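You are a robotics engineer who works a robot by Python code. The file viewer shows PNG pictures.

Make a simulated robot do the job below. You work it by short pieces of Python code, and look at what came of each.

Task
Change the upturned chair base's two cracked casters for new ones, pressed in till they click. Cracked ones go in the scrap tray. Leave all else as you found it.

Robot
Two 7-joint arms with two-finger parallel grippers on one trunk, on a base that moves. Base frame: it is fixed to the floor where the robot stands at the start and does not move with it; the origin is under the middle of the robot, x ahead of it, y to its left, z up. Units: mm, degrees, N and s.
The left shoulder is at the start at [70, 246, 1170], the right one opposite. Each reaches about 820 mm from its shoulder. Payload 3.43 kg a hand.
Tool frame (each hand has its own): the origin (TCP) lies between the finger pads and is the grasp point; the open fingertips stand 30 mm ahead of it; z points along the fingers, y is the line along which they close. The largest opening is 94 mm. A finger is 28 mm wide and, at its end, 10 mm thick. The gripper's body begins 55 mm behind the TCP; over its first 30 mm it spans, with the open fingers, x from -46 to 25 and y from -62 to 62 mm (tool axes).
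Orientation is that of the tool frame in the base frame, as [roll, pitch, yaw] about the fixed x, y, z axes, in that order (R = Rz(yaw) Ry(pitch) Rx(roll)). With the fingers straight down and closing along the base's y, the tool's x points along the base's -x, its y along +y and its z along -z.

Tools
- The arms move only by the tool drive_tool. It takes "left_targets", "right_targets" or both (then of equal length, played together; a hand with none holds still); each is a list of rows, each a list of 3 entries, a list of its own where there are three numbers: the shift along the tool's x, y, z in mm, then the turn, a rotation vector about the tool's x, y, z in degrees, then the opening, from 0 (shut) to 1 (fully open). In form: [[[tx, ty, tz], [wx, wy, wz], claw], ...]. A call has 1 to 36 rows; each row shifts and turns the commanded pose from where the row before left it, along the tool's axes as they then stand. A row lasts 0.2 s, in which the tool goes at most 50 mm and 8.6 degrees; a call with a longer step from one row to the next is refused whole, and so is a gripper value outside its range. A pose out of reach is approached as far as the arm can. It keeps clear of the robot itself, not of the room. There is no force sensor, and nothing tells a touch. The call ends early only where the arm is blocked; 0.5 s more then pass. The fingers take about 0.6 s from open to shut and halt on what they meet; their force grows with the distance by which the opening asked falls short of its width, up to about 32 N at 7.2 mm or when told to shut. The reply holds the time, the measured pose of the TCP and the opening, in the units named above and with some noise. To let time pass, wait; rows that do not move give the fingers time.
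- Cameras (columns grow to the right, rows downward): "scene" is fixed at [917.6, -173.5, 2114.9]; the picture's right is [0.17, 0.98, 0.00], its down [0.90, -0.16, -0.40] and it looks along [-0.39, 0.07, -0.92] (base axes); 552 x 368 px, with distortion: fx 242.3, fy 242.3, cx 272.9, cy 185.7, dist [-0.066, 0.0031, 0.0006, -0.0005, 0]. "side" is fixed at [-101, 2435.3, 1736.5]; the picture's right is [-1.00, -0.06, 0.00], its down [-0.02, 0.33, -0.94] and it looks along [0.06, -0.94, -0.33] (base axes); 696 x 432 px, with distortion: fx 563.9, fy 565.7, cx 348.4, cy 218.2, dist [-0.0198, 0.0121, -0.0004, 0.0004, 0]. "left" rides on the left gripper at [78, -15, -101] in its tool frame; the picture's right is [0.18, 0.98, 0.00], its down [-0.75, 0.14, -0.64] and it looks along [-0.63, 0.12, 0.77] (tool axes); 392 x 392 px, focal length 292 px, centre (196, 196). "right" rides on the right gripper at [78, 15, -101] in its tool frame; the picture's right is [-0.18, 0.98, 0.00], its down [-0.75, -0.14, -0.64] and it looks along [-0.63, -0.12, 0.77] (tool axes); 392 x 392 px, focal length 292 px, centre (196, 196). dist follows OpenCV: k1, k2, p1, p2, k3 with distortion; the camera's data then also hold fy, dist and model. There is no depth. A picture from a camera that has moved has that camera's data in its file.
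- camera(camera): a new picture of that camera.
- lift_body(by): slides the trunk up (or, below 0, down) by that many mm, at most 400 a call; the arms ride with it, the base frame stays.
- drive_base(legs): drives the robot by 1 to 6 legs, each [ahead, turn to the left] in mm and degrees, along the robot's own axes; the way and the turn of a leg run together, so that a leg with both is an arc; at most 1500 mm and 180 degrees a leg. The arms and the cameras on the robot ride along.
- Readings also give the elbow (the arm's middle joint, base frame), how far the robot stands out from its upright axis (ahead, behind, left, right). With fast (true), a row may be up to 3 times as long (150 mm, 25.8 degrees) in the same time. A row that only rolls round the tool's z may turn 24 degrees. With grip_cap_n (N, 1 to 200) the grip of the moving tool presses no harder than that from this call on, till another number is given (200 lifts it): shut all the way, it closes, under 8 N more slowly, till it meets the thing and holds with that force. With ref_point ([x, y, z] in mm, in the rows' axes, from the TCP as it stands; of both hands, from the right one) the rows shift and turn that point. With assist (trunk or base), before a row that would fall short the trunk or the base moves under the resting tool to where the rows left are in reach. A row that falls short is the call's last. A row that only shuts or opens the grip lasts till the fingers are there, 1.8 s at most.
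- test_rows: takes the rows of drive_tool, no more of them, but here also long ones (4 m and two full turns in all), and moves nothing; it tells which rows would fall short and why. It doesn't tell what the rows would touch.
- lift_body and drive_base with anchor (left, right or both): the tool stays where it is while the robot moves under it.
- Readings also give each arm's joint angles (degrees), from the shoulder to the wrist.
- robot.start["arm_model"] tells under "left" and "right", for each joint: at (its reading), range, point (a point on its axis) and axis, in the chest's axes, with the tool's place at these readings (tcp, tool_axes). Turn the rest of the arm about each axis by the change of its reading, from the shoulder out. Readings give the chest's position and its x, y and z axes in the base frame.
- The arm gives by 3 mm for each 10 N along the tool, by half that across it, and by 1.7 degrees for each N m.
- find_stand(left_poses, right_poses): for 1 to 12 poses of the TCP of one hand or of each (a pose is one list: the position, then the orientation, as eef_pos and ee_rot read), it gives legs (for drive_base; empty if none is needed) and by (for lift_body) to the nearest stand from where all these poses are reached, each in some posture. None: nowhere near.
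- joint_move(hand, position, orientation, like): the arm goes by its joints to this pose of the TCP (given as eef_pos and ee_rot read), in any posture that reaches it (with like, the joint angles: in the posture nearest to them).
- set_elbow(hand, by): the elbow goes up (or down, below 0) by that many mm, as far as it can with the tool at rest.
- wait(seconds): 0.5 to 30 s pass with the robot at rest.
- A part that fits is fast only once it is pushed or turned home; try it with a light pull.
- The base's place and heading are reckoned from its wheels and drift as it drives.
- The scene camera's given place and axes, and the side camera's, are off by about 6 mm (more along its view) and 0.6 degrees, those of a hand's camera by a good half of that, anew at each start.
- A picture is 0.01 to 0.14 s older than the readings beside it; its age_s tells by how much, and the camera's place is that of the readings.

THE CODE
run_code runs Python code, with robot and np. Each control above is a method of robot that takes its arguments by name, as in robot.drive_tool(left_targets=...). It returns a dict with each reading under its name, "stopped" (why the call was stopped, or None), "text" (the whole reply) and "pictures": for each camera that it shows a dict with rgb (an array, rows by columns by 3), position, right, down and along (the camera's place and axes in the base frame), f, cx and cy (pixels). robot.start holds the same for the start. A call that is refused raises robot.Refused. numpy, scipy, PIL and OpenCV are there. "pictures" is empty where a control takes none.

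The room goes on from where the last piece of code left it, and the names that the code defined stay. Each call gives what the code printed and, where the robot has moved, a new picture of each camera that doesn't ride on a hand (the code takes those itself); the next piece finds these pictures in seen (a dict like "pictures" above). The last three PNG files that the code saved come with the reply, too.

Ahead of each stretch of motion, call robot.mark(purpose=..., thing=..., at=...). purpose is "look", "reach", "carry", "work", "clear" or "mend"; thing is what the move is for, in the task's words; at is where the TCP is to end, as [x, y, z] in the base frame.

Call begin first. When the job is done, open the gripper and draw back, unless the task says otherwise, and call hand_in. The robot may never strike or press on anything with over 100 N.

Request:
begin()

```text
The code runs in /workdir/runs/start0.
time_s: 0.0
left_eef_pos: [514.0, 225.6, 1088.7]
left_ee_rot: [180.0, 0.0, -179.9]
left_opening: 94.0
left_joint angles: [154.2, 14.9, 15.1, 97.4, -2.2, -72.9, 39.0]
left_elbow: [220.9, 310.5, 1411.0]
right_eef_pos: [372.5, -203.0, 1134.3]
right_ee_rot: [179.9, 0.1, -179.9]
right_opening: 93.9
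right_joint angles: [167.1, 46.3, 35.7, 125.4, -17.8, -93.5, 77.7]
right_elbow: [144.0, -445.8, 1371.8]
trunk travel left (down, up): [-750.0, 90.0]
robot x, y, heading: [-2.0, 1.2, -0.1]
stands out: [574.0, 272.0, 379.0, 521.0]
chest position: [1.4, -0.2, 1169.2]
chest axes: [[1.0, 0.0, -0.0001], [0.0, 1.0, 0.0], [0.0001, 0.0, 1.0]]
at 0 s; pictures: scene, side
```

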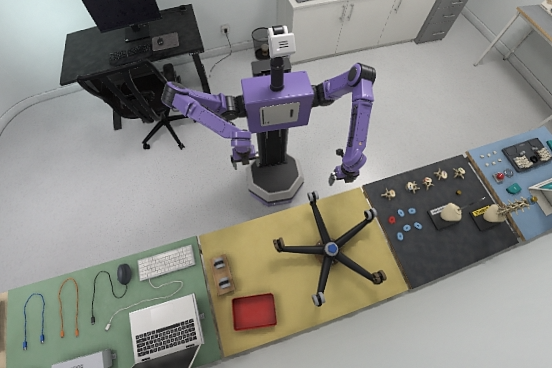

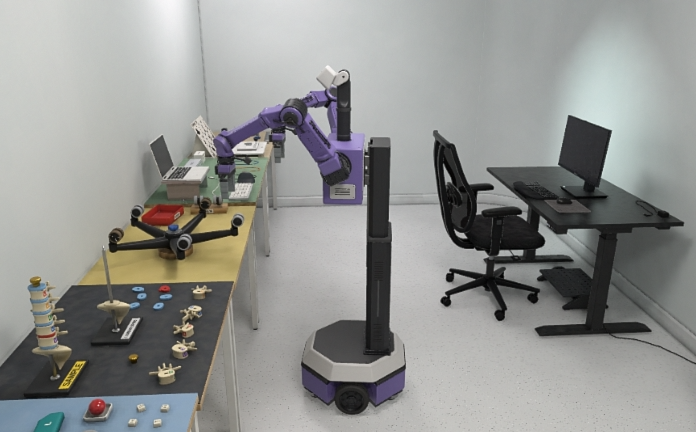

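```python
from PIL import Image
import cv2, json
def save(p,name,box=None,scale=1):
    im=Image.fromarray(p['rgb'] if isinstance(p,dict) else p)
    if box: im=im.crop(box)
    im=im.resize((int(im.width*scale),int(im.height*scale)),Image.LANCZOS)
    im.save(name)
print({k:(v if k not in('pictures',) else list(v)) for k,v in robot.start.items()})
P0=robot.start['pictures']
print({k:v for k,v in P0['scene'].items() if k!='rgb'})
save(P0['scene'],'a.png',(190,170,410,350),5)
save(P0['side'],'b.png',(80,170,280,300),5)
rl=robot.camera(camera='left'); rr=robot.camera(camera='right')
print(rl['text'])
L0=rl['pictures']['left'];R0=rr['pictures']['right']
save(np.hstack([L0['rgb'],R0['rgb']]),'c.png',None,2)
```

```text
{'stopped': None, 'text': 'time_s: 0.0\nleft_eef_pos: [514.0, 225.6, 1088.7]\nleft_ee_rot: [180.0, 0.0, -179.9]\nleft_opening: 94.0\nleft_joint angles: [154.2, 14.9, 15.1, 97.4, -2.2, -72.9, 39.0]\nleft_elbow: [220.9, 310.5, 1411.0]\nright_eef_pos: [372.5, -203.0, 1134.3]\nright_ee_rot: [179.9, 0.1, -179.9]\nright_opening: 93.9\nright_joint angles: [167.1, 46.3, 35.7, 125.4, -17.8, -93.5, 77.7]\nright_elbow: [144.0, -445.8, 1371.8]\ntrunk travel left (down, up): [-750.0, 90.0]\nrobot x, y, heading: [-2.0, 1.2, -0.1]\nstands out: [574.0, 272.0, 379.0, 521.0]\nchest position: [1.4, -0.2, 1169.2]\nchest axes: [[1.0, 0.0, -0.0001], [0.0, 1.0, 0.0], [0.0001, 0.0, 1.0]]', 'time_s': 0.0, 'left_eef_pos': [514.0, 225.6, 1088.7], 'left_ee_rot': [180.0, 0.0, -179.9], 'left_opening': 94.0, 'left_joint angles': [154.2, 14.9, 15.1, 97.4, -2.2, -72.9, 39.0], 'left_elbow': [220.9, 310.5, 1411.0], 'right_eef_pos': [372.5, -203.0, 1134.3], 'right_ee_rot': [179.9, 0.1, -179.9], 'right_opening': 93.9, 'right_joint angles': [167.1, 46.3, 35.7, 125.4, -17.8, -93.5, 77.7], 'right_elbow':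 [144.0, -445.8, 1371.8], 'trunk travel left (down, up)': [-750.0, 90.0], 'robot x, y, heading': [-2.0, 1.2, -0.1], 'stands out': [574.0, 272.0, 379.0, 521.0], 'chest position': [1.4, -0.2, 1169.2], 'chest axes': [[1.0, 0.0, -0.0001], [0.0, 1.0, 0.0], [0.0001, 0.0, 1.0]], 'pictures': ['scene', 'right', 'left', 'side'], 'arm_model': {'left': {'at': [154.17, 14.92, 15.07, 97.43, -2.15, -72.94, 38.96], 'range': [[-66.0, 170.0], [-23.0, 147.0], [-147.0, 147.0], [2.0, 144.0], [-164.0, 164.0], [-164.0, 164.0], [-172.0, 172.0]], 'point': [[69.9, 177.1, 0.1], [69.9, 246.3, 0.1], [106.4, 268.7, 75.6], [218.4, 313.4, 241.2], [323.7, 289.8, 215.2], [513.9, 225.6, 108.3], [514.0, 225.6, 53.3]], 'axis': [[0.0, -1.0, 0.0], [-0.9002, 0.0, 0.4355], [-0.4208, -0.2574, -0.8698], [0.1257, 0.9331, -0.337], [-0.8364, 0.2824, 0.4697], [-0.5445, -0.6734, 0.5], [-0.0004, 0.0001, 1.0]], 'slides': [False, False, False, False, False, False, False], 'tcp': [514.0, 225.5, -81.7], 'tool_axes': [[-1.0, -0.0002, -0.0004], [-0.0002, 1.0, -0.0001], [0.0004, -0.0001, -1.0]]}, 'right': {'at': [167.11, 46.3, 35.7, 125.36, -17.84, -93.55, 77.67], 'range': [[-66.0, 170.0], [-23.0, 147.0], [-147.0, 147.0], [2.0, 144.0], [-164.0, 164.0], [-164.0, 164.0], [-172.0, 172.0]], 'point': [[69.9, -177.0, 0.1], [69.9, -246.2, 0.1], [83.2, -309.0, 58.6], [140.7, -443.6, 201.9], [227.4, -374.2, 200.6], [371.4, -204.2, 154.6], [371.5, -204.2, 99.6]], 'axis': [[0.0, -1.0, 0.0], [0.9748, 0.0, -0.2229], [0.154, -0.7229, 0.6735], [-0.4381, 0.5611, 0.7024], [0.6331, 0.7472, -0.202], [0.847, -0.1832, -0.499], [0.0016, 0.0009, -1.0]], 'slides': [False, False, False, False, False, False, False], 'tcp': [371.7, -204.1, -35.4], 'tool_axes': [[-1.0, -0.0015, -0.0016], [-0.0015, 1.0, 0.0009], [0.0016, 0.0009, -1.0]]}}}
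{'position': array([ 917.6, -173.5, 2114.9]), 'right': array([0.1737, 0.9848, 0.    ]), 'down': array([ 0.9029, -0.1593, -0.3993]), 'along': array([-0.3932,  0.0694, -0.9168]), 'f': 242.3, 'cx': 272.9, 'cy': 185.7, 'fy': 242.3, 'dist': array([-0.066 ,  0.0031,  0.0006, -0.0005,  0.    ]), 'model': 'radial', 'age_s': 0.08}
taken
at 0 s; pictures: a.png, b.png, c.png
```

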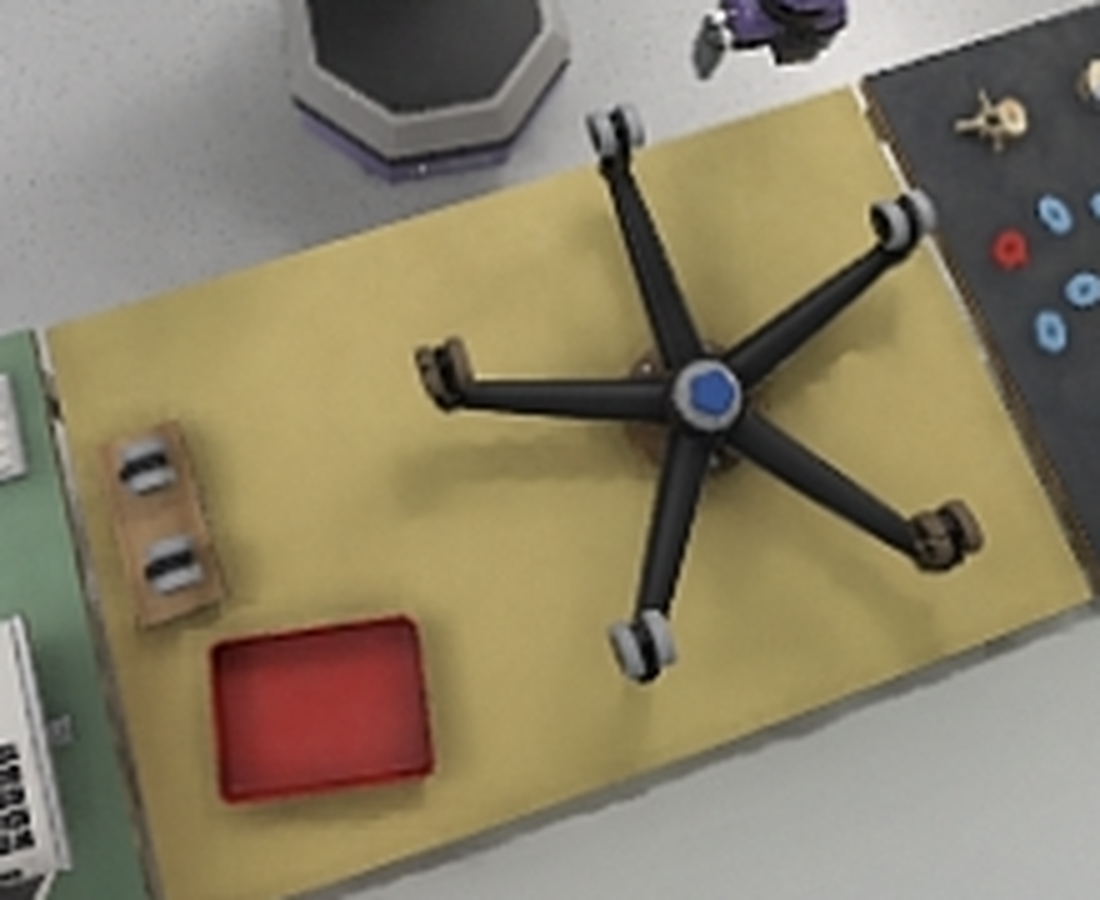

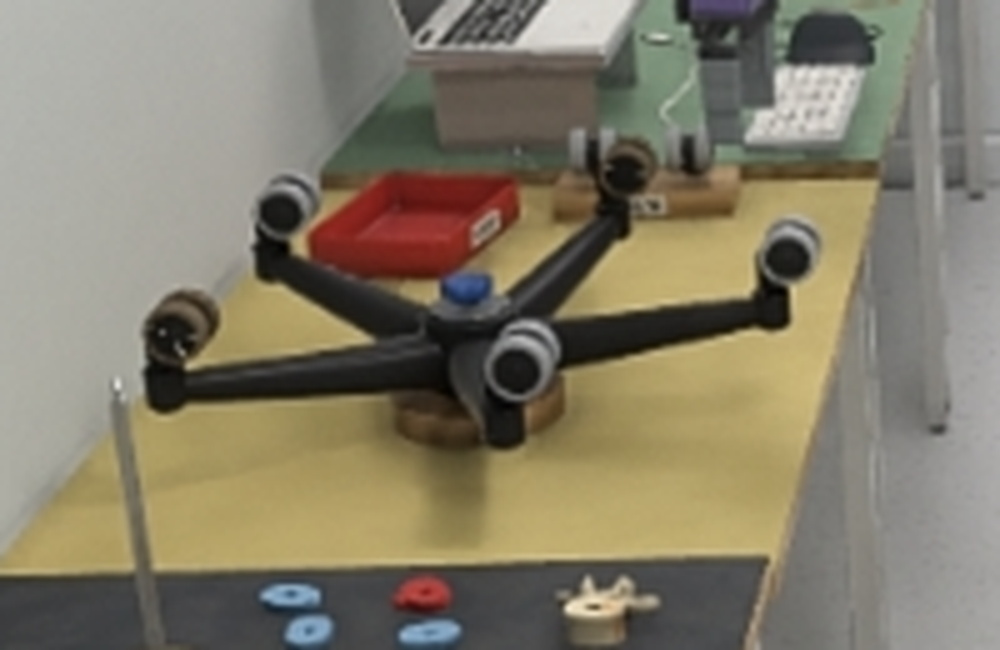

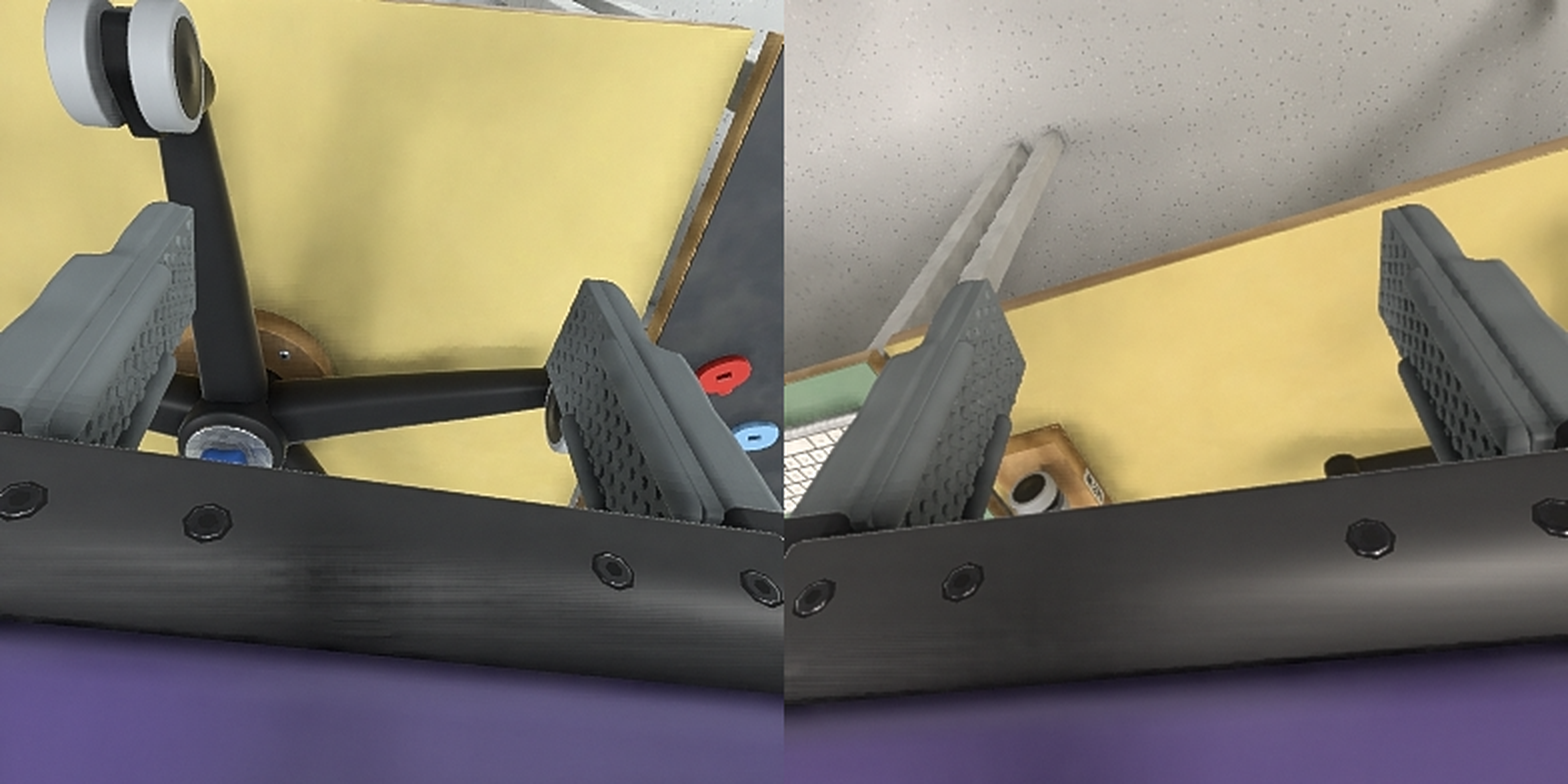

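```python
from scipy.spatial.transform import Rotation as Rot
def ray(p,u,v):
    fx=p['f'];fy=p.get('fy',fx)
    K=np.array([[fx,0,p['cx']],[0,fy,p['cy']],[0,0,1.]])
    if 'dist' in p:
        x,y=cv2.undistortPoints(np.array([[[u,v]]],float),K,np.array(p['dist'],float))[0,0]
    else: x,y=(u-p['cx'])/fx,(v-p['cy'])/fy
    d=np.array(p['right'])*x+np.array(p['down'])*y+np.array(p['along'])
    return np.array(p['position'],float),d/np.linalg.norm(d)
def proj(p,X):
    X=np.atleast_2d(X)-np.array(p['position'])
    c=np.stack([X@p['right'],X@p['down'],X@p['along']],1)
    fx=p['f'];fy=p.get('fy',fx)
    K=np.array([[fx,0,p['cx']],[0,fy,p['cy']],[0,0,1.]])
    d=np.array(p.get('dist',np.zeros(5)),float)
    return cv2.projectPoints(c,np.zeros(3),np.zeros(3),K,d)[0][:,0]
def tri(*obs):
    A=np.zeros((3,3));b=np.zeros(3);rs=[]
    for p,u,v in obs:
        o,d=ray(p,u,v);M=np.eye(3)-np.outer(d,d);A+=M;b+=M@o;rs.append((o,M))
    X=np.linalg.solve(A,b)
    return X.round(1),[round(float(np.linalg.norm(M@(X-o))),1) for o,M in rs]
def onz(p,u,v,z):
    o,d=ray(p,u,v);return (o+d*(z-o[2])/d[2]).round(1)
sc=lambda u,v:(P0['scene'],190+u/5-.5,170+v/5-.5)
sd=lambda u,v:(P0['side'],80+u/5-.5,170+v/5-.5)
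for n,a,b in [('knob',(711,392),(466,286)),('near',(615,130),(790,250)),('left',(903,220),(522,360)),('crB',(947,535),(183,325)),('far',(643,645),(287,205)),('crA',(443,372),(628,166)),('new1',(146,465),(688,150)),('new2',(173,565),(592,150)),
 ('tray1',(413,618),(519,178)),('tray2',(433,772),(433,241)),('tray3',(222,800),(310,232)),('trayb',(211,648),(392,175)),('tab',(855,88),(768,558)),('tab2',(48,330),(880,180))]:
    print(n,tri(sc(*a),sd(*b)))
print(tri(sc(615,130),sd(790,250),(L0,122/2,60/2)))
print({k:v for k,v in L0.items() if k!='rgb'})
```

```text
knob (array([793. , 158.2, 883.5]), [18.0, 18.0])
near (array([512.5, 120.2, 913.3]), [17.6, 17.6])
left (array([660.6, 395.6, 911.4]), [16.3, 16.3])
crB (array([965.5, 339.9, 909. ]), [14.9, 14.9])
far (array([1006.5,   30.8,  909.1]), [17.1, 17.1])
crA (array([ 728.6, -106. ,  912.3]), [15.8, 15.8])
new1 (array([ 760.2, -416.1,  832.7]), [19.9, 19.9])
new2 (array([ 860.3, -398.7,  834.7]), [19.2, 19.2])
tray1 (array([ 909.1, -187.6,  864.6]), [23.0, 23.0])
tray2 (array([1032. , -199.9,  793.3]), [43.5, 43.5])
tray3 (array([1124.5, -372.6,  746.6]), [61.7, 61.7])
trayb (array([ 996.4, -345.3,  830.7]), [78.8, 78.8])
tab (array([458.6, 454.5, 774.4]), [14.7, 14.7])
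tab2 (array([ 583.2, -525.9,  767.2]), [15.8, 15.8])
(array([510.8, 115.6, 913.5]), [15.0, 20.7, 7.2])
{'position': array([ 436.5,  211. , 1188.9]), 'right': array([-1.837e-01,  9.830e-01, -2.000e-04]), 'down': array([0.7532, 0.141 , 0.6424]), 'along': array([ 0.6316,  0.1179, -0.7663]), 'f': 292.0, 'cx': 196.0, 'cy': 196.0, 'age_s': 0.095}
at 0 s; pictures: none, as the robot has not moved
```

```python
def shot(cam,n=6):
    ps=[robot.camera(camera=cam)['pictures'][cam] for _ in range(n)]
    p=dict(ps[0]);p['rgb']=np.mean([q['rgb'].astype(float) for q in ps],0).round().astype(np.uint8)
    for k in('position','right','down','along'): p[k]=np.mean([q[k] for q in ps],0)
    p['sd']=np.std([q['position'] for q in ps],0)
    return p
S0=shot('scene',10);D0=shot('side',10);L0=shot('left',8);R0=shot('right',8)
print(L0['position'],L0['sd'],R0['position'],R0['sd'])
print(robot.camera(camera='left').keys())
save(D0,'a.png',(190,50,430,430),3)
save(S0,'b.png',(150,20,400,220),5)
save(S0,'c.png',(200,220,300,340),9)
```

```text
[ 436.5  211.  1188.9] [0.00000000e+00 0.00000000e+00 2.27373675e-13] [ 295.2 -190.2 1235.6] [0.00000000e+00 2.84217094e-14 2.27373675e-13]
dict_keys(['stopped', 'text', 'taken', 'pictures'])
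at 0 s; pictures: a.png, b.png, c.png
```

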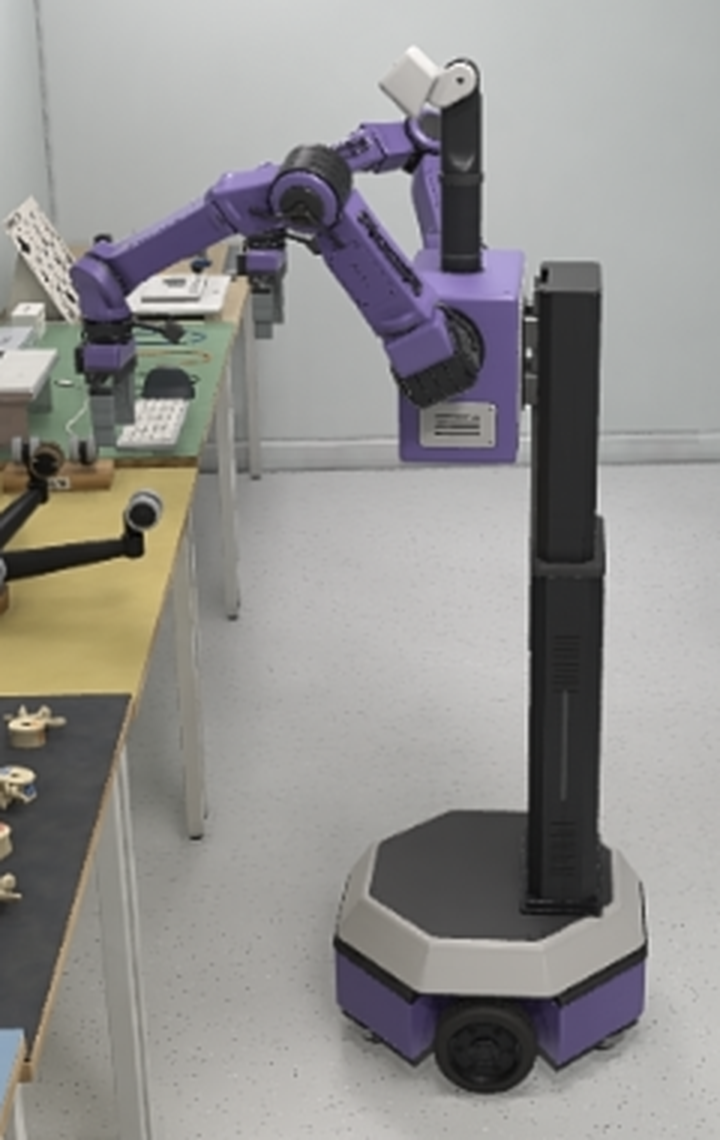

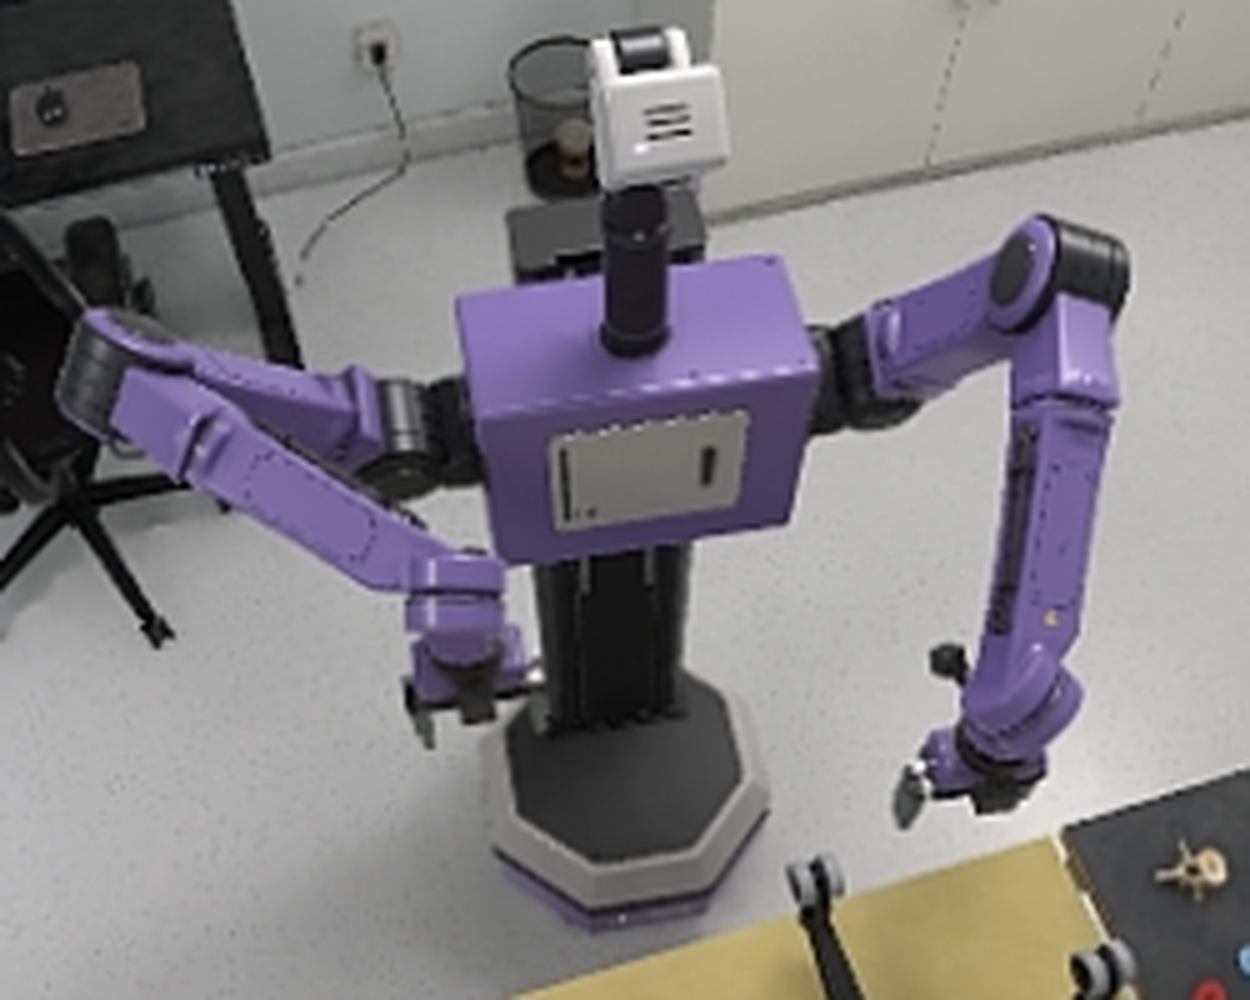

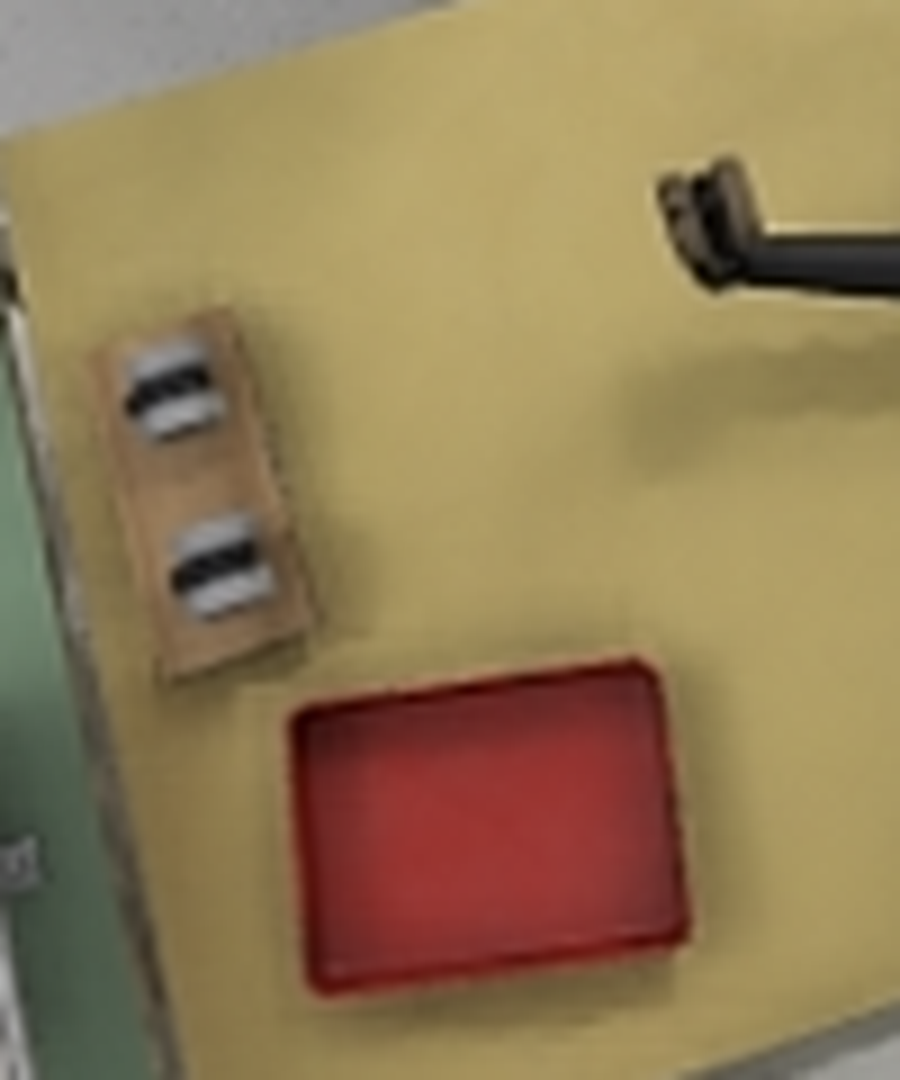

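```python
from scipy.optimize import least_squares
def adj(p,x):
    q=dict(p);R=Rot.from_rotvec(np.radians(x[3:6])).as_matrix()
    q['position']=np.array(p['position'])+x[:3]
    for k in('right','down','along'): q[k]=R@np.array(p[k])
    return q
c1=lambda u,v:(190+u/5-.5,170+v/5-.5); c2=lambda u,v:(80+u/5-.5,170+v/5-.5)
c3=lambda u,v:(150+u/5-.5,20+v/5-.5); c4=lambda u,v:(190+u/3-.5,50+v/3-.5); c5=lambda u,v:(u/2-.5,v/2-.5); c6=lambda u,v:((u-784)/2-.5,v/2-.5)
pts={'knob':{'S':c1(711,392),'D':c2(466,286)},'near':{'S':c1(615,130),'D':c2(790,250),'L':c5(124,58)},'left':{'S':c1(903,220),'D':c2(522,360)},
'crB':{'S':c1(947,535),'D':c2(183,325)},'far':{'S':c1(643,645),'D':c2(287,205)},'crA':{'S':c1(443,372),'D':c2(628,166)},
'new1':{'S':c1(146,465),'D':c2(688,150),'R':c6(1037,493)},'new2':{'S':c1(173,565),'D':c2(592,150)},
'red':{'S':c1(1010,249),'D':c2(424,592),'L':c5(723,375)},'blue':{'S':c1(1054,214),'D':c2(430,632)},'blue2':{'S':c1(1051,331),'D':c2(291,595)},
'tabL':{'S':c1(855,88),'D':c2(768,558),'L':c5(752,30)},'tabR':{'S':c1(48,330),'D':c2(880,180),'R':c6(886,362)},
'tray_nl':{'S':c1(413,618),'D':c2(440,243)}, 'tray_nr':{'S':c1(211,648),'D':c2(519,178)},'tray_fl':{'S':c1(433,772),'D':c2(310,232)},'tray_fr':{'S':c1(222,800),'D':c2(392,175)},
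'chestLB':{'S':c3(790,523),'D':c4(400,462)}}
known=[('D',c4(104,447),[514,278,1058.7]),('D',c4(263,337),[372.5,-151,1104.3]),('S',c3(905,826),[514,173.6,1058.7]),('S',c3(428,746),[372.5,-255,1104.3])]
base={'S':S0,'D':D0,'L':L0,'R':R0};names=list(pts)
X0=np.array([tri(*[(base[c],*uv) for c,uv in pts[n].items()])[0] for n in names])
def f(x):
    cams={c:adj(base[c],x[6*i:6*i+6]) for i,c in enumerate('SDLR')};X=x[24:].reshape(-1,3);r=[]
    for n,Xi in zip(names,X):
        for c,uv in pts[n].items(): r+=list((proj(cams[c],Xi)[0]-uv)/(0.6 if c in'SD' else 1.5))
    for c,uv,Xi in known: r+=list((proj(cams[c],np.array(Xi,float))[0]-uv)/0.7)
    r+=list(x[:12]/np.tile([5,5,5,.4,.4,.4],2))+list(x[12:24]/np.tile([2.5,2.5,2.5,.3,.3,.3],2))
    return np.array(r)
s=least_squares(f,np.r_[np.zeros(24),X0.ravel()],loss='soft_l1')
print(s.x[:24].reshape(4,6).round(2),s.cost)
for n,Xi in zip(names,s.x[24:].reshape(-1,3)):print(n,Xi.round(0))
print(f(s.x).round(1))
xS,xD=s.x[:6],s.x[6:12];SA=adj(S0,xS);DA=adj(D0,xD)
```

```text
[[ 0.19 -0.13 -0.47 -0.22 -0.39 -0.33]
 [-1.62 -2.33  0.52 -0.11  0.2  -0.44]
 [ 0.21  1.98 -0.44  0.1   0.05  0.1 ]
 [-0.61 -0.05  0.2   0.02  0.01 -0.1 ]] 14.615966442173562
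knob [789. 147. 883.]
near [506. 112. 910.]
left [658. 385. 910.]
crB [963. 326. 910.]
far [1001.   19.  910.]
crA [ 722. -115.  911.]
new1 [ 749. -428.  827.]
new2 [ 851. -410.  833.]
red [689. 553. 789.]
blue [659. 620. 789.]
blue2 [786. 566. 788.]
tabL [455. 443. 770.]
tabR [ 576. -535.  767.]
tray_nl [ 941. -185.  804.]
tray_nr [ 931. -388.  807.]
tray_fl [1079. -191.  810.]
tray_fr [1070. -394.  806.]
chestLB [ 122.  166. 1010.]
[ 0.3  0.5  0.5 -0.1 -0.1  0.2  0.5 -0.1  0.1  0.1  0.   0.   0.  -0.
 -0.2 -0.2 -0.3 -0.   0.2  0.3  0.3  0.  -0.2 -0.3 -0.3  0.1  0.2  0.3
  1.6  0.7 -0.   1.9  0.3  0.5  0.7 -0.1  0.2  0.5 -0.2 -0.4  0.1 -1.
  0.2  0.3  0.3 -0.   0.1  0.2  0.1  0.  -1.5 -0.6 -0.1  0.2  0.2  0.4
 -0.1  0.1 -1.5 -0.7 -0.1 -3.3  0.1  0.2  0.3 -0.  -0.3 -0.5 -0.7  0.1
 -0.2 -0.4 -0.5  0.   0.1  0.1  0.1 -0.   0.2  0.5  0.3 -0.2 -0.3 -0.2
 -1.1  1.4 -0.8 -1.1  0.6 -1.1  0.  -0.  -0.1 -0.5 -1.  -0.8 -0.3 -0.5
  0.1 -0.3  0.5 -1.1  0.1  0.8 -0.2  0.3  0.2  0.3 -0.2 -0.   0.1  0.1
  0.  -0.3]
at 0 s; pictures: none, as the robot has not moved
```

```python
AM=robot.start['arm_model']
def fk(hand,q,allp=False):
    m=AM[hand];R=np.eye(3);t=np.zeros(3);ps=[]
    for i in range(7):
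        a=np.array(m['axis'][i]);a=a/np.linalg.norm(a);p=np.array(m['point'][i])
        ps.append(R@p+t)
        Ri=Rot.from_rotvec(a*np.radians(q[i]-m['at'][i])).as_matrix()
        t=t+R@(p-Ri@p);R=R@Ri
    T=R@np.array(m['tcp'])+t;Rt=R@np.array(m['tool_axes']).T
    return (T,Rt,ps) if allp else (T,Rt)
def down(h,tilt=0):
    # fingers down, tool x at heading h (deg); tilt about tool y
    x=np.array([np.cos(np.radians(h)),np.sin(np.radians(h)),0]);z=np.array([0,0,-1.]);R=np.c_[x,np.cross(z,x),z]
    return R@Rot.from_euler('y',tilt,degrees=True).as_matrix()
def ik(hand,stand,P,R,q0,cz=1169.2):
    Rz=Rot.from_euler('z',stand[2],degrees=True).as_matrix()
    Pc=Rz.T@(np.array(P,float)-[stand[0],stand[1],cz]);Rc=Rz.T@R
    rg=np.array(AM[hand]['range'])
    def f(q):
        T,Rt=fk(hand,q);return np.r_[T-Pc,300*Rot.from_matrix(Rt@Rc.T).as_rotvec(),0.01*(q-q0)]
    s=least_squares(f,np.clip(q0,rg[:,0]+1,rg[:,1]-1),bounds=(rg[:,0],rg[:,1]))
    T,Rt,ps=fk(hand,s.x,True)
    return s.x,np.linalg.norm(s.fun[:6]),Rz@ps[3]+[stand[0],stand[1],cz]
q0=np.array(AM['left']['at'])
poses=[('A',[722,-115,912],188),('tray',[985,-255,830],200),('new1',[749,-428,830],280),('Ains',[740,-115,912],230),('B',[963,326,912],188),('Bup',[963,326,990],188),('tray',[985,-320,830],200),('new2',[851,-410,830],280),('Bins',[980,330,912],260)]
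for hd,SL in [(-30,(490,10)),(-20,(490,10)),(-40,(490,10))]:
    Rz=Rot.from_euler('z',hd,degrees=True).as_matrix();c=np.array(SL)-(Rz@[70,246,0])[:2];st=[*c,hd];print(np.round(st))
    q=q0.copy()
    for n,P,h in poses:
        q,e,el=ik('left',st,P,down(h),q);print('  ',n,q.round(0),round(e,1),el.round(0))
eul=lambda R:Rot.from_matrix(R).as_euler('xyz',degrees=True)
print(robot.find_stand(left_poses=[list(map(float,[*P,*eul(down(h))])) for n,P,h in poses]))
```

```text
[ 306. -168.  -30.]
   A [155.   2.  -1. 140.  -1. -17.  46.] 0.0 [ 626.  -55. 1418.]
   tray [105.   3.   2.  55.  12. -58.  65.] 0.0 [ 746. -120. 1214.]
   new1 [117. -23.  16.  76.   7. -44. 172.] 8.2 [ 644. -218. 1264.]
   Ains [154.  15.   0. 137. -35. -24. 119.] 0.0 [6.580e+02 1.000e+00 1.406e+03]
   B [165.  73. -30.  59. -27. -75.  15.] 0.0 [ 668.  232. 1232.]
   Bup [170.  63. -37.  61. -17. -82.  15.] 0.0 [ 661.  219. 1279.]
   tray [ 94.  -3.   3.  35.  16. -70.  74.] 0.0 [ 734. -149. 1162.]
   new2 [107. -23.  -2.  59.  26. -56. 159.] 0.0 [ 662. -219. 1221.]
   Bins [133.  58. -33.  51.  14. -70.  69.] 0.0 [ 720.  172. 1244.]
[ 340. -197.  -20.]
   A [155.  -2.   8. 140.  -2. -17.  46.] 0.0 [ 626.  -55. 1418.]
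   tray [105.  -5.   6.  55.   9. -58.  67.] 0.0 [ 748. -117. 1214.]
   new1 [118. -23.  26.  79.  -3. -43. 172.] 33.0 [ 677. -191. 1266.]
   Ains [151.  14.  10. 137. -42. -27. 125.] 0.0 [ 665.   16. 1402.]
   B [140.  73.   5.  59. -35. -79.  20.] 0.0 [ 659.  243. 1217.]
   Bup [157.  70.  -5.  61. -32. -90.  25.] 0.0 [ 644.  244. 1247.]
   tray [ 93.  -6.  23.  35.  -6. -72.  81.] 0.0 [ 745. -129. 1157.]
   new2 [107. -23.  17.  59.   2. -56. 170.] 0.0 [ 693. -192. 1221.]
   Bins [128.  61.  -4.  51. -12. -74.  80.] 0.0 [ 695.  207. 1231.]
[ 278. -133.  -40.]
   A [155.   6. -10. 140.  -1. -17.  45.] 0.0 [ 626.  -56. 1418.]
   tray [105.  12.  -2.  55.  15. -58.  64.] 0.0 [ 744. -124. 1214.]
   new1 [116. -23.   2.  75.  24. -46. 164.] 0.0 [ 610. -239. 1260.]
   Ains [155.  14. -10. 137. -21. -21. 105.] 0.0 [ 647.  -25. 1412.]
   B [170.  67. -56.  59.  -7. -68.   4.] 0.0 [ 692.  201. 1256.]
   Bup [170.  57. -60.  61.   4. -76.   4.] 0.0 [ 685.  182. 1301.]
   tray [ 94.   2. -15.  35.  37. -71.  69.] 0.0 [ 722. -165. 1160.]
   new2 [104. -23. -21.  59.  51. -60. 150.] 0.0 [ 630. -242. 1209.]
   Bins [127.  57. -55.  51.  45. -72.  57.] 0.0 [ 746.  131. 1237.]
{'stopped': None, 'text': 'legs: [[0.0, -21.8], [403.9, 0.0], [0.0, -8.2]]\nby: -200.0', 'legs': [[0.0, -21.8], [403.9, 0.0], [0.0, -8.2]], 'by': -200.0, 'pictures': {}}
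at 0 s; pictures: scene, side
```

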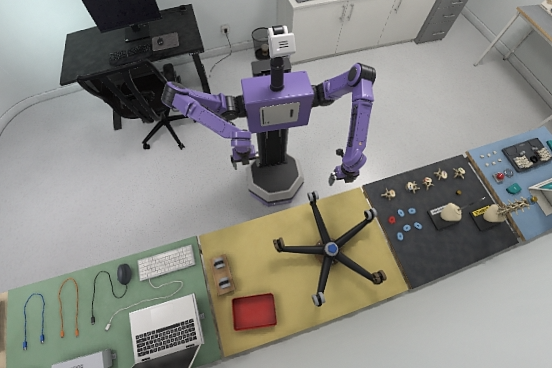

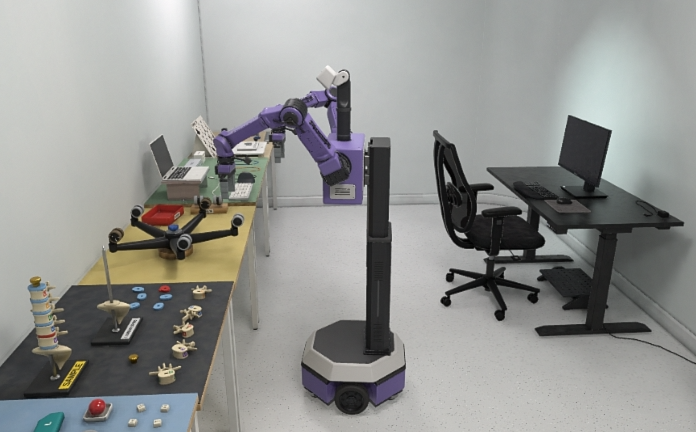

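```python
q0=np.array(AM['right']['at'])
poses=[('A',[722,-115,912],188),('tray',[985,-255,830],190),('new1',[749,-428,830],280),('Ains',[740,-115,912],260),('B',[963,326,912],188),('Bup',[963,326,990],188),('tray',[985,-320,830],200),('new2',[851,-410,830],280),('Bins',[980,330,912],280)]
for hd,SL in [(20,(470,0)),(30,(470,0)),(40,(470,10)),(50,(470,10))]:
    Rz=Rot.from_euler('z',hd,degrees=True).as_matrix();c=np.array(SL)-(Rz@[70,-246,0])[:2];st=[*c,hd];print(np.round(st))
    q=q0.copy()
    for n,P,h in poses:
        q,e,el=ik('right',st,P,down(h),q);print('  ',n,q.round(0),round(e,1),el.round(0))
# table legs
for uv in [c4(195,835),c4(233,617)]:print(onz(DA,*uv,0))
save(D0,'a.png',(0,230,300,432),4)
print(onz(SA,*c3(590,925),100),onz(SA,*c3(770,810),230))
```

```text
[320. 207.  20.]
   A [ 122.  130.   54.  137.  -69. -122.   66.] 0.0 [ 426. -268. 1065.]
   tray [ 84.  69.  65.  48. -48. -79.   8.] 0.0 [ 677. -203. 1144.]
   new1 [ 92. 115.  64.  75. -62. -78. -99.] 0.0 [ 473. -291. 1152.]
   Ains [ 84. 117.  81. 134. -70. -93. -14.] 0.0 [ 464. -291. 1176.]
   B [ 88.  12.  79.  48. -54. -96.  77.] 0.0 [ 752.   70. 1155.]
   Bup [  96.   13.   80.   50.  -47. -105.   81.] 0.0 [ 753.   64. 1192.]
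   tray [ 70.  61.  85.  21. -47. -87. -17.] 0.0 [ 697. -172. 1110.]
   new2 [  68.   93.   79.   56.  -48.  -75. -101.] 0.0 [ 579. -270. 1159.]
   Bins [ 90.   6.  71.  37. -46. -94. -22.] 0.0 [ 744.   99. 1159.]
[286. 178.  30.]
   A [ 119.  140.   61.  137.  -69. -123.   66.] 0.0 [ 425. -266. 1059.]
   tray [ 85.  79.  62.  48. -46. -77.   7.] 0.0 [ 679. -201. 1148.]
   new1 [ 93. 125.  64.  75. -63. -79. -98.] 0.0 [ 471. -291. 1149.]
   Ains [ 80. 126.  83. 134. -70. -89. -16.] 0.0 [ 468. -290. 1191.]
   B [ 88.  22.  79.  48. -54. -96.  77.] 0.0 [ 752.   70. 1154.]
   Bup [  95.   23.   80.   50.  -48. -106.   82.] 0.0 [ 753.   64. 1190.]
   tray [ 64.  70.  85.  21. -41. -85. -18.] 0.0 [ 698. -171. 1113.]
   new2 [  70.  101.   71.   56.  -42.  -72. -104.] 0.0 [ 587. -267. 1171.]
   Bins [ 92.  15.  64.  37. -41. -92. -24.] 0.0 [ 743.  101. 1167.]
[258. 153.  40.]
   A [170.  25. -64. 137.  -1. -19. -25.] 0.0 [ 608.  -67. 1414.]
   tray [115.  65. -22.  46.  17. -64. -20.] 0.0 [ 728. -124. 1191.]
   new1 [ 150.   69.  -87.   72.   54.  -54. -165.] 0.0 [ 681. -179. 1235.]
   Ains [ 147.   15.  -61.  133.   61.  -32. -141.] 0.0 [ 658.   37. 1390.]
   B [104. -11. -41.  51.  69. -79.  30.] 0.0 [ 666.  220. 1216.]
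   Bup [112. -12. -41.  53.  69. -87.  33.] 0.0 [ 655.  216. 1258.]
   tray [ 64.  66. -30.  11.  81. -87. -32.] 2.2 [ 708. -143. 1100.]
   new2 [  13.   75.    0.    2.  105.  -94. -120.] 33.0 [ 640. -213. 1091.]
   Bins [  84.    7.  -34.    2.   67. -102.  -37.] 16.1 [ 720.  150. 1118.]
[237. 115.  50.]
   A [170.  25. -74. 137.  15. -19. -39.] 0.0 [ 617.  -47. 1414.]
   tray [140.  77. -39.  46.   5. -64. -15.] 0.0 [ 720. -138. 1190.]
   new1 [ 154.   74. -103.   72.   69.  -59. -169.] 0.0 [ 700. -161. 1218.]
   Ains [ 144.   18.  -70.  133.   71.  -37. -146.] 0.0 [ 666.   62. 1378.]
   B [102.  -3. -47.  51.  75. -80.  29.] 0.0 [ 662.  225. 1210.]
   Bup [110.  -4. -48.  53.  74. -88.  33.] 0.0 [ 652.  221. 1252.]
   tray [ 48.  73. -25.  11.  94. -88. -32.] 2.2 [ 708. -142. 1100.]
   new2 [ -24.   74.   14.    2.  130.  -95. -120.] 33.0 [ 642. -215. 1101.]
   Bins [  84.   17.  -40.    2.   73. -102.  -37.] 16.2 [ 721.  148. 1119.]
[ 611.8 -514.3    0. ]
[  745.3 -1623.      0. ]
[ 238.8 -103.   100. ] [134.7 229.6 230. ]
at 0 s; pictures: a.png
```

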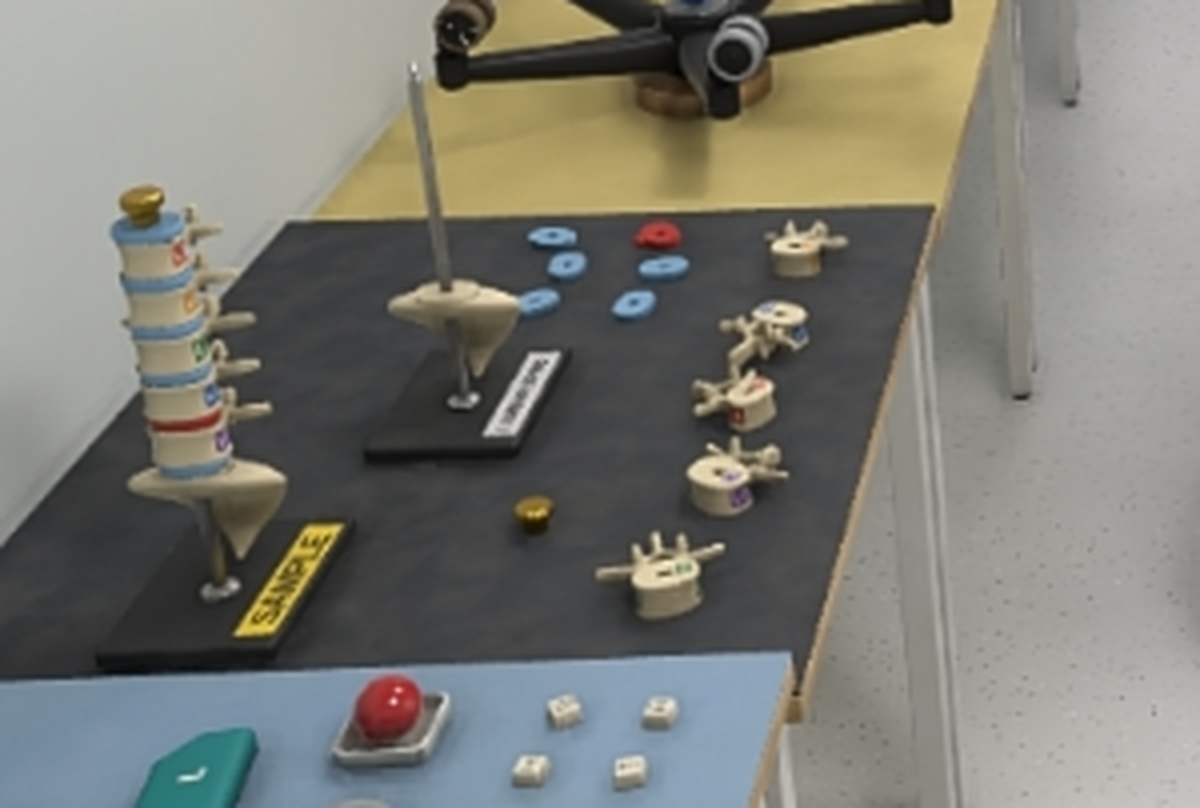

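```python
robot.mark(purpose='reach',thing='cracked caster',at=[682,-203,1134])
r=robot.drive_base(legs=[[310,0]]);print(r['text'])
L1=shot('left');R1=shot('right')
save(L1,'a.png',None,3);save(R1,'b.png',None,3)
```

```text
time_s: 2.2
left_eef_pos: [821.8, 227.9, 1089.3]
left_ee_rot: [-179.9, 0.2, 179.8]
left_opening: 94.0
left_joint angles: [154.2, 14.9, 15.1, 97.4, -2.1, -72.9, 39.0]
left_elbow: [529.2, 316.6, 1409.6]
right_eef_pos: [679.1, -202.0, 1136.2]
right_ee_rot: [180.0, 0.2, 179.9]
right_opening: 93.9
right_joint angles: [167.1, 46.3, 35.7, 125.4, -17.8, -93.6, 77.7]
right_elbow: [446.9, -441.1, 1372.8]
trunk travel left (down, up): [-750.0, 90.0]
robot x, y, heading: [310.7, 1.6, -0.2]
stands out: [571.0, 272.0, 379.0, 521.0]
chest position: [307.5, 3.0, 1170.3]
chest axes: [[1.0, -0.0028, 0.0023], [0.0028, 1.0, 0.0], [-0.0023, 0.0, 1.0]]
at 2 s; pictures: scene, side, a.png, b.png
```

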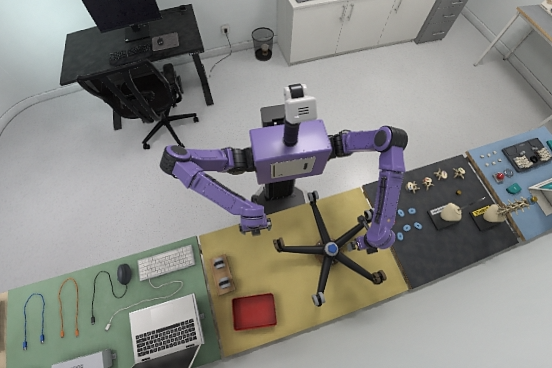

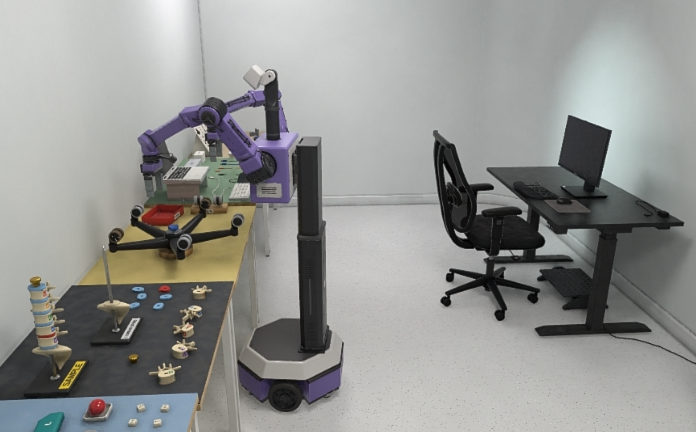

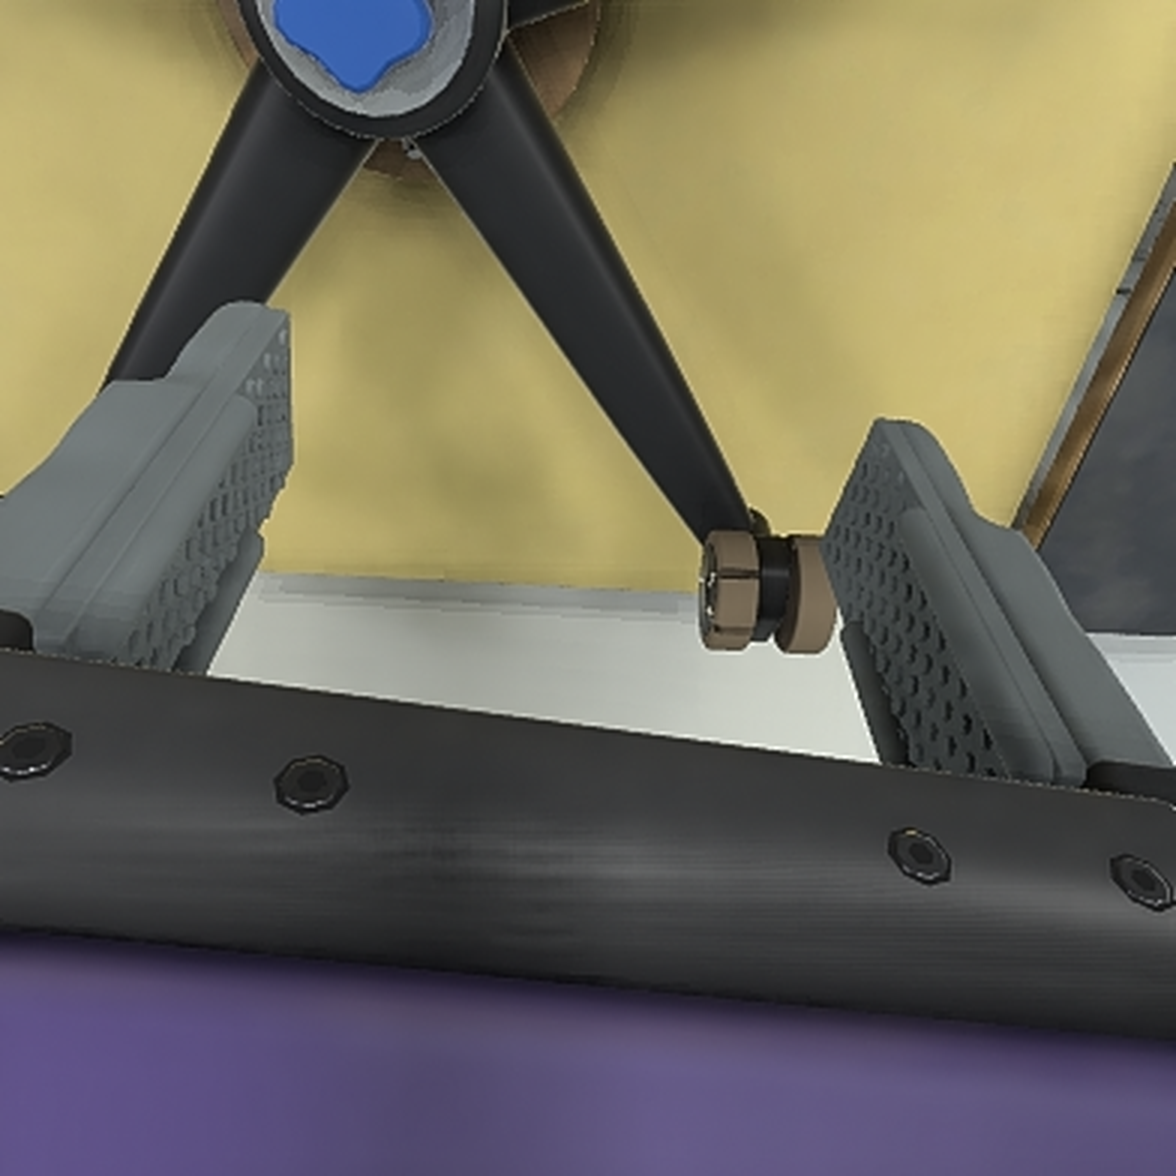

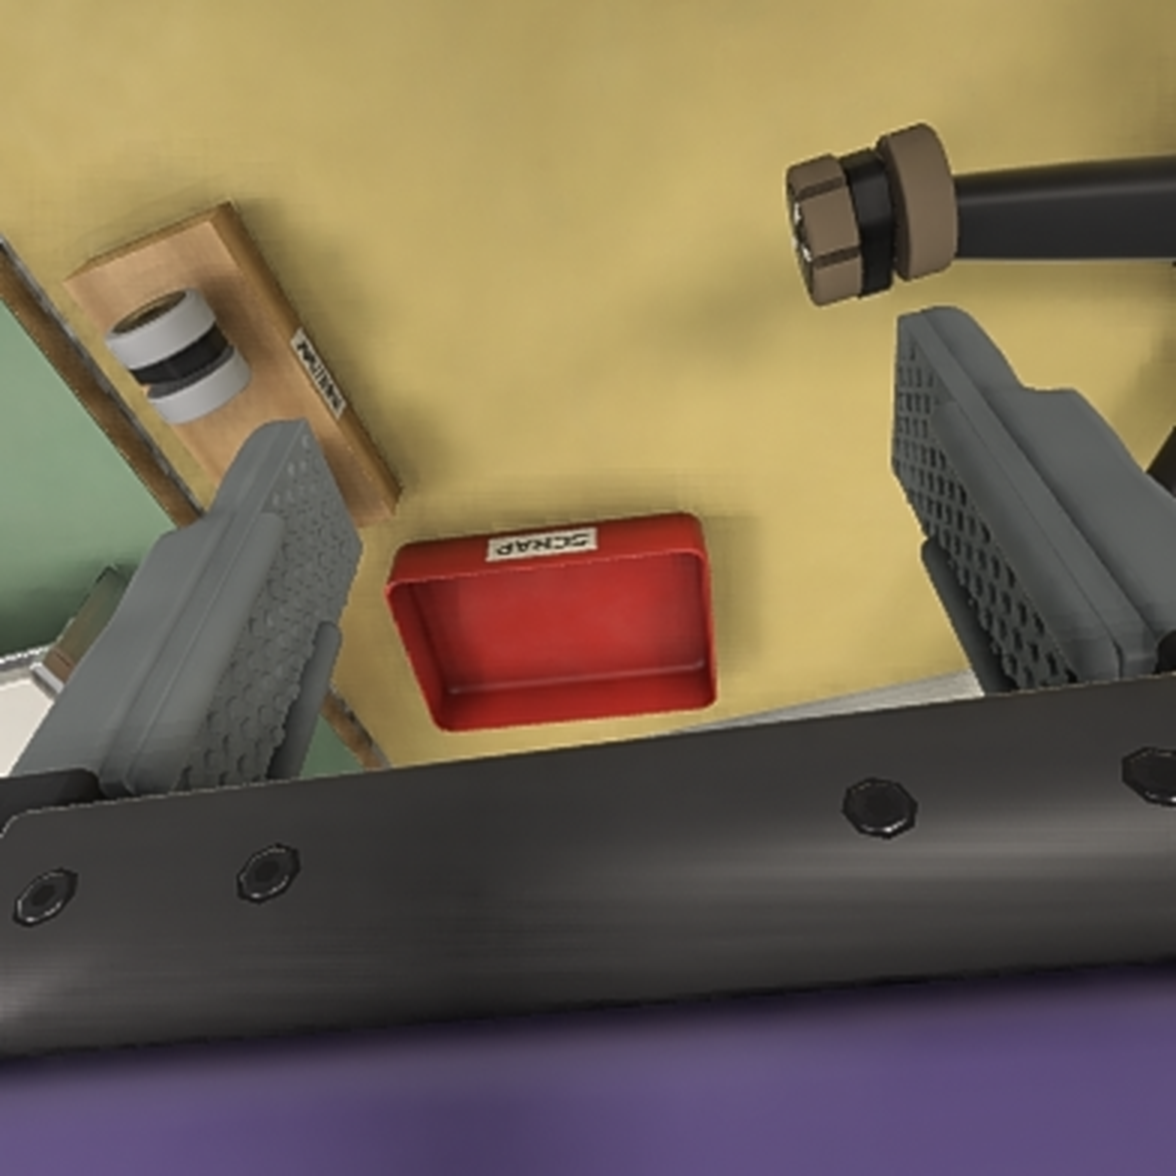

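```python
from PIL import ImageDraw
def circ(c,a,r,n=60):
    a=np.array(a,float);a/=np.linalg.norm(a);u=np.cross(a,[0,0,1.]) if abs(a[2])<.9 else np.cross(a,[1.,0,0]);u/=np.linalg.norm(u);v=np.cross(a,u)
    t=np.linspace(0,2*np.pi,n+1);return np.array(c)+r*(np.outer(np.cos(t),u)+np.outer(np.sin(t),v))
def wheels(c,h,r=25,w=26,wi=9):
    a=np.array([np.cos(np.radians(h)),np.sin(np.radians(h)),0])
    return [circ(np.array(c)+s*a,a,r) for s in(-w,-wi,wi,w)]
def over(p,curves,name=None,box=None,scale=3,col=(0,255,0),gamma=1):
    box=box or (0,0,p['rgb'].shape[1],p['rgb'].shape[0])
    rgb=(255*(p['rgb']/255.)**gamma).astype(np.uint8)
    im=Image.fromarray(rgb).crop(box);im=im.resize((int(im.width*scale),int(im.height*scale)),Image.BICUBIC);d=ImageDraw.Draw(im)
    for c in curves:
        uv=(proj(p,c)+.5-box[:2])*scale
        if len(uv)==1:
            u,v=uv[0];d.line([u-6,v,u+6,v],fill=col);d.line([u,v-6,u,v+6],fill=col)
        else:d.line([tuple(x) for x in uv],fill=col,width=1)
    if name: im.save(name)
    return im
c3x=lambda u,v:(u/3-.5,v/3-.5)
print('A',tri((R1,*c3x(872,215)),(SA,*c1(443,372)),(DA,*c2(628,166))),onz(R1,*c3x(872,215),911))
print('B',tri((L1,*c3x(770,592)),(SA,*c1(947,535)),(DA,*c2(183,325))))
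print('n1',tri((R1,*c3x(178,356)),(SA,*c1(146,465)),(DA,*c2(688,150))))
for uv in[(389,585),(706,548),(716,703),(440,730)]:print(onz(R1,*c3x(*uv),808))
A=onz(R1,*c3x(872,215),911)
over(R1,wheels(A,98),'a.png',(240,25,340,115),10)
over(R1,wheels(onz(R1,*c3x(178,356),830),10),'b.png',(10,60,140,180),8)
```

```text
A (array([ 719.3, -110.9,  911.9]), [5.5, 5.4, 0.8]) [ 716.5 -106.2  911. ]
B (array([962.3, 327.8, 910.6]), [1.8, 1.6, 1.1])
n1 (array([ 750.9, -425.5,  829.9]), [2.4, 3.5, 2.3])
[ 927.7 -378.3  808. ]
[ 935.5 -177.   808. ]
[1076.5 -183.9  808. ]
[1068.  -387.2  808. ]
at 2 s; pictures: a.png, b.png
```

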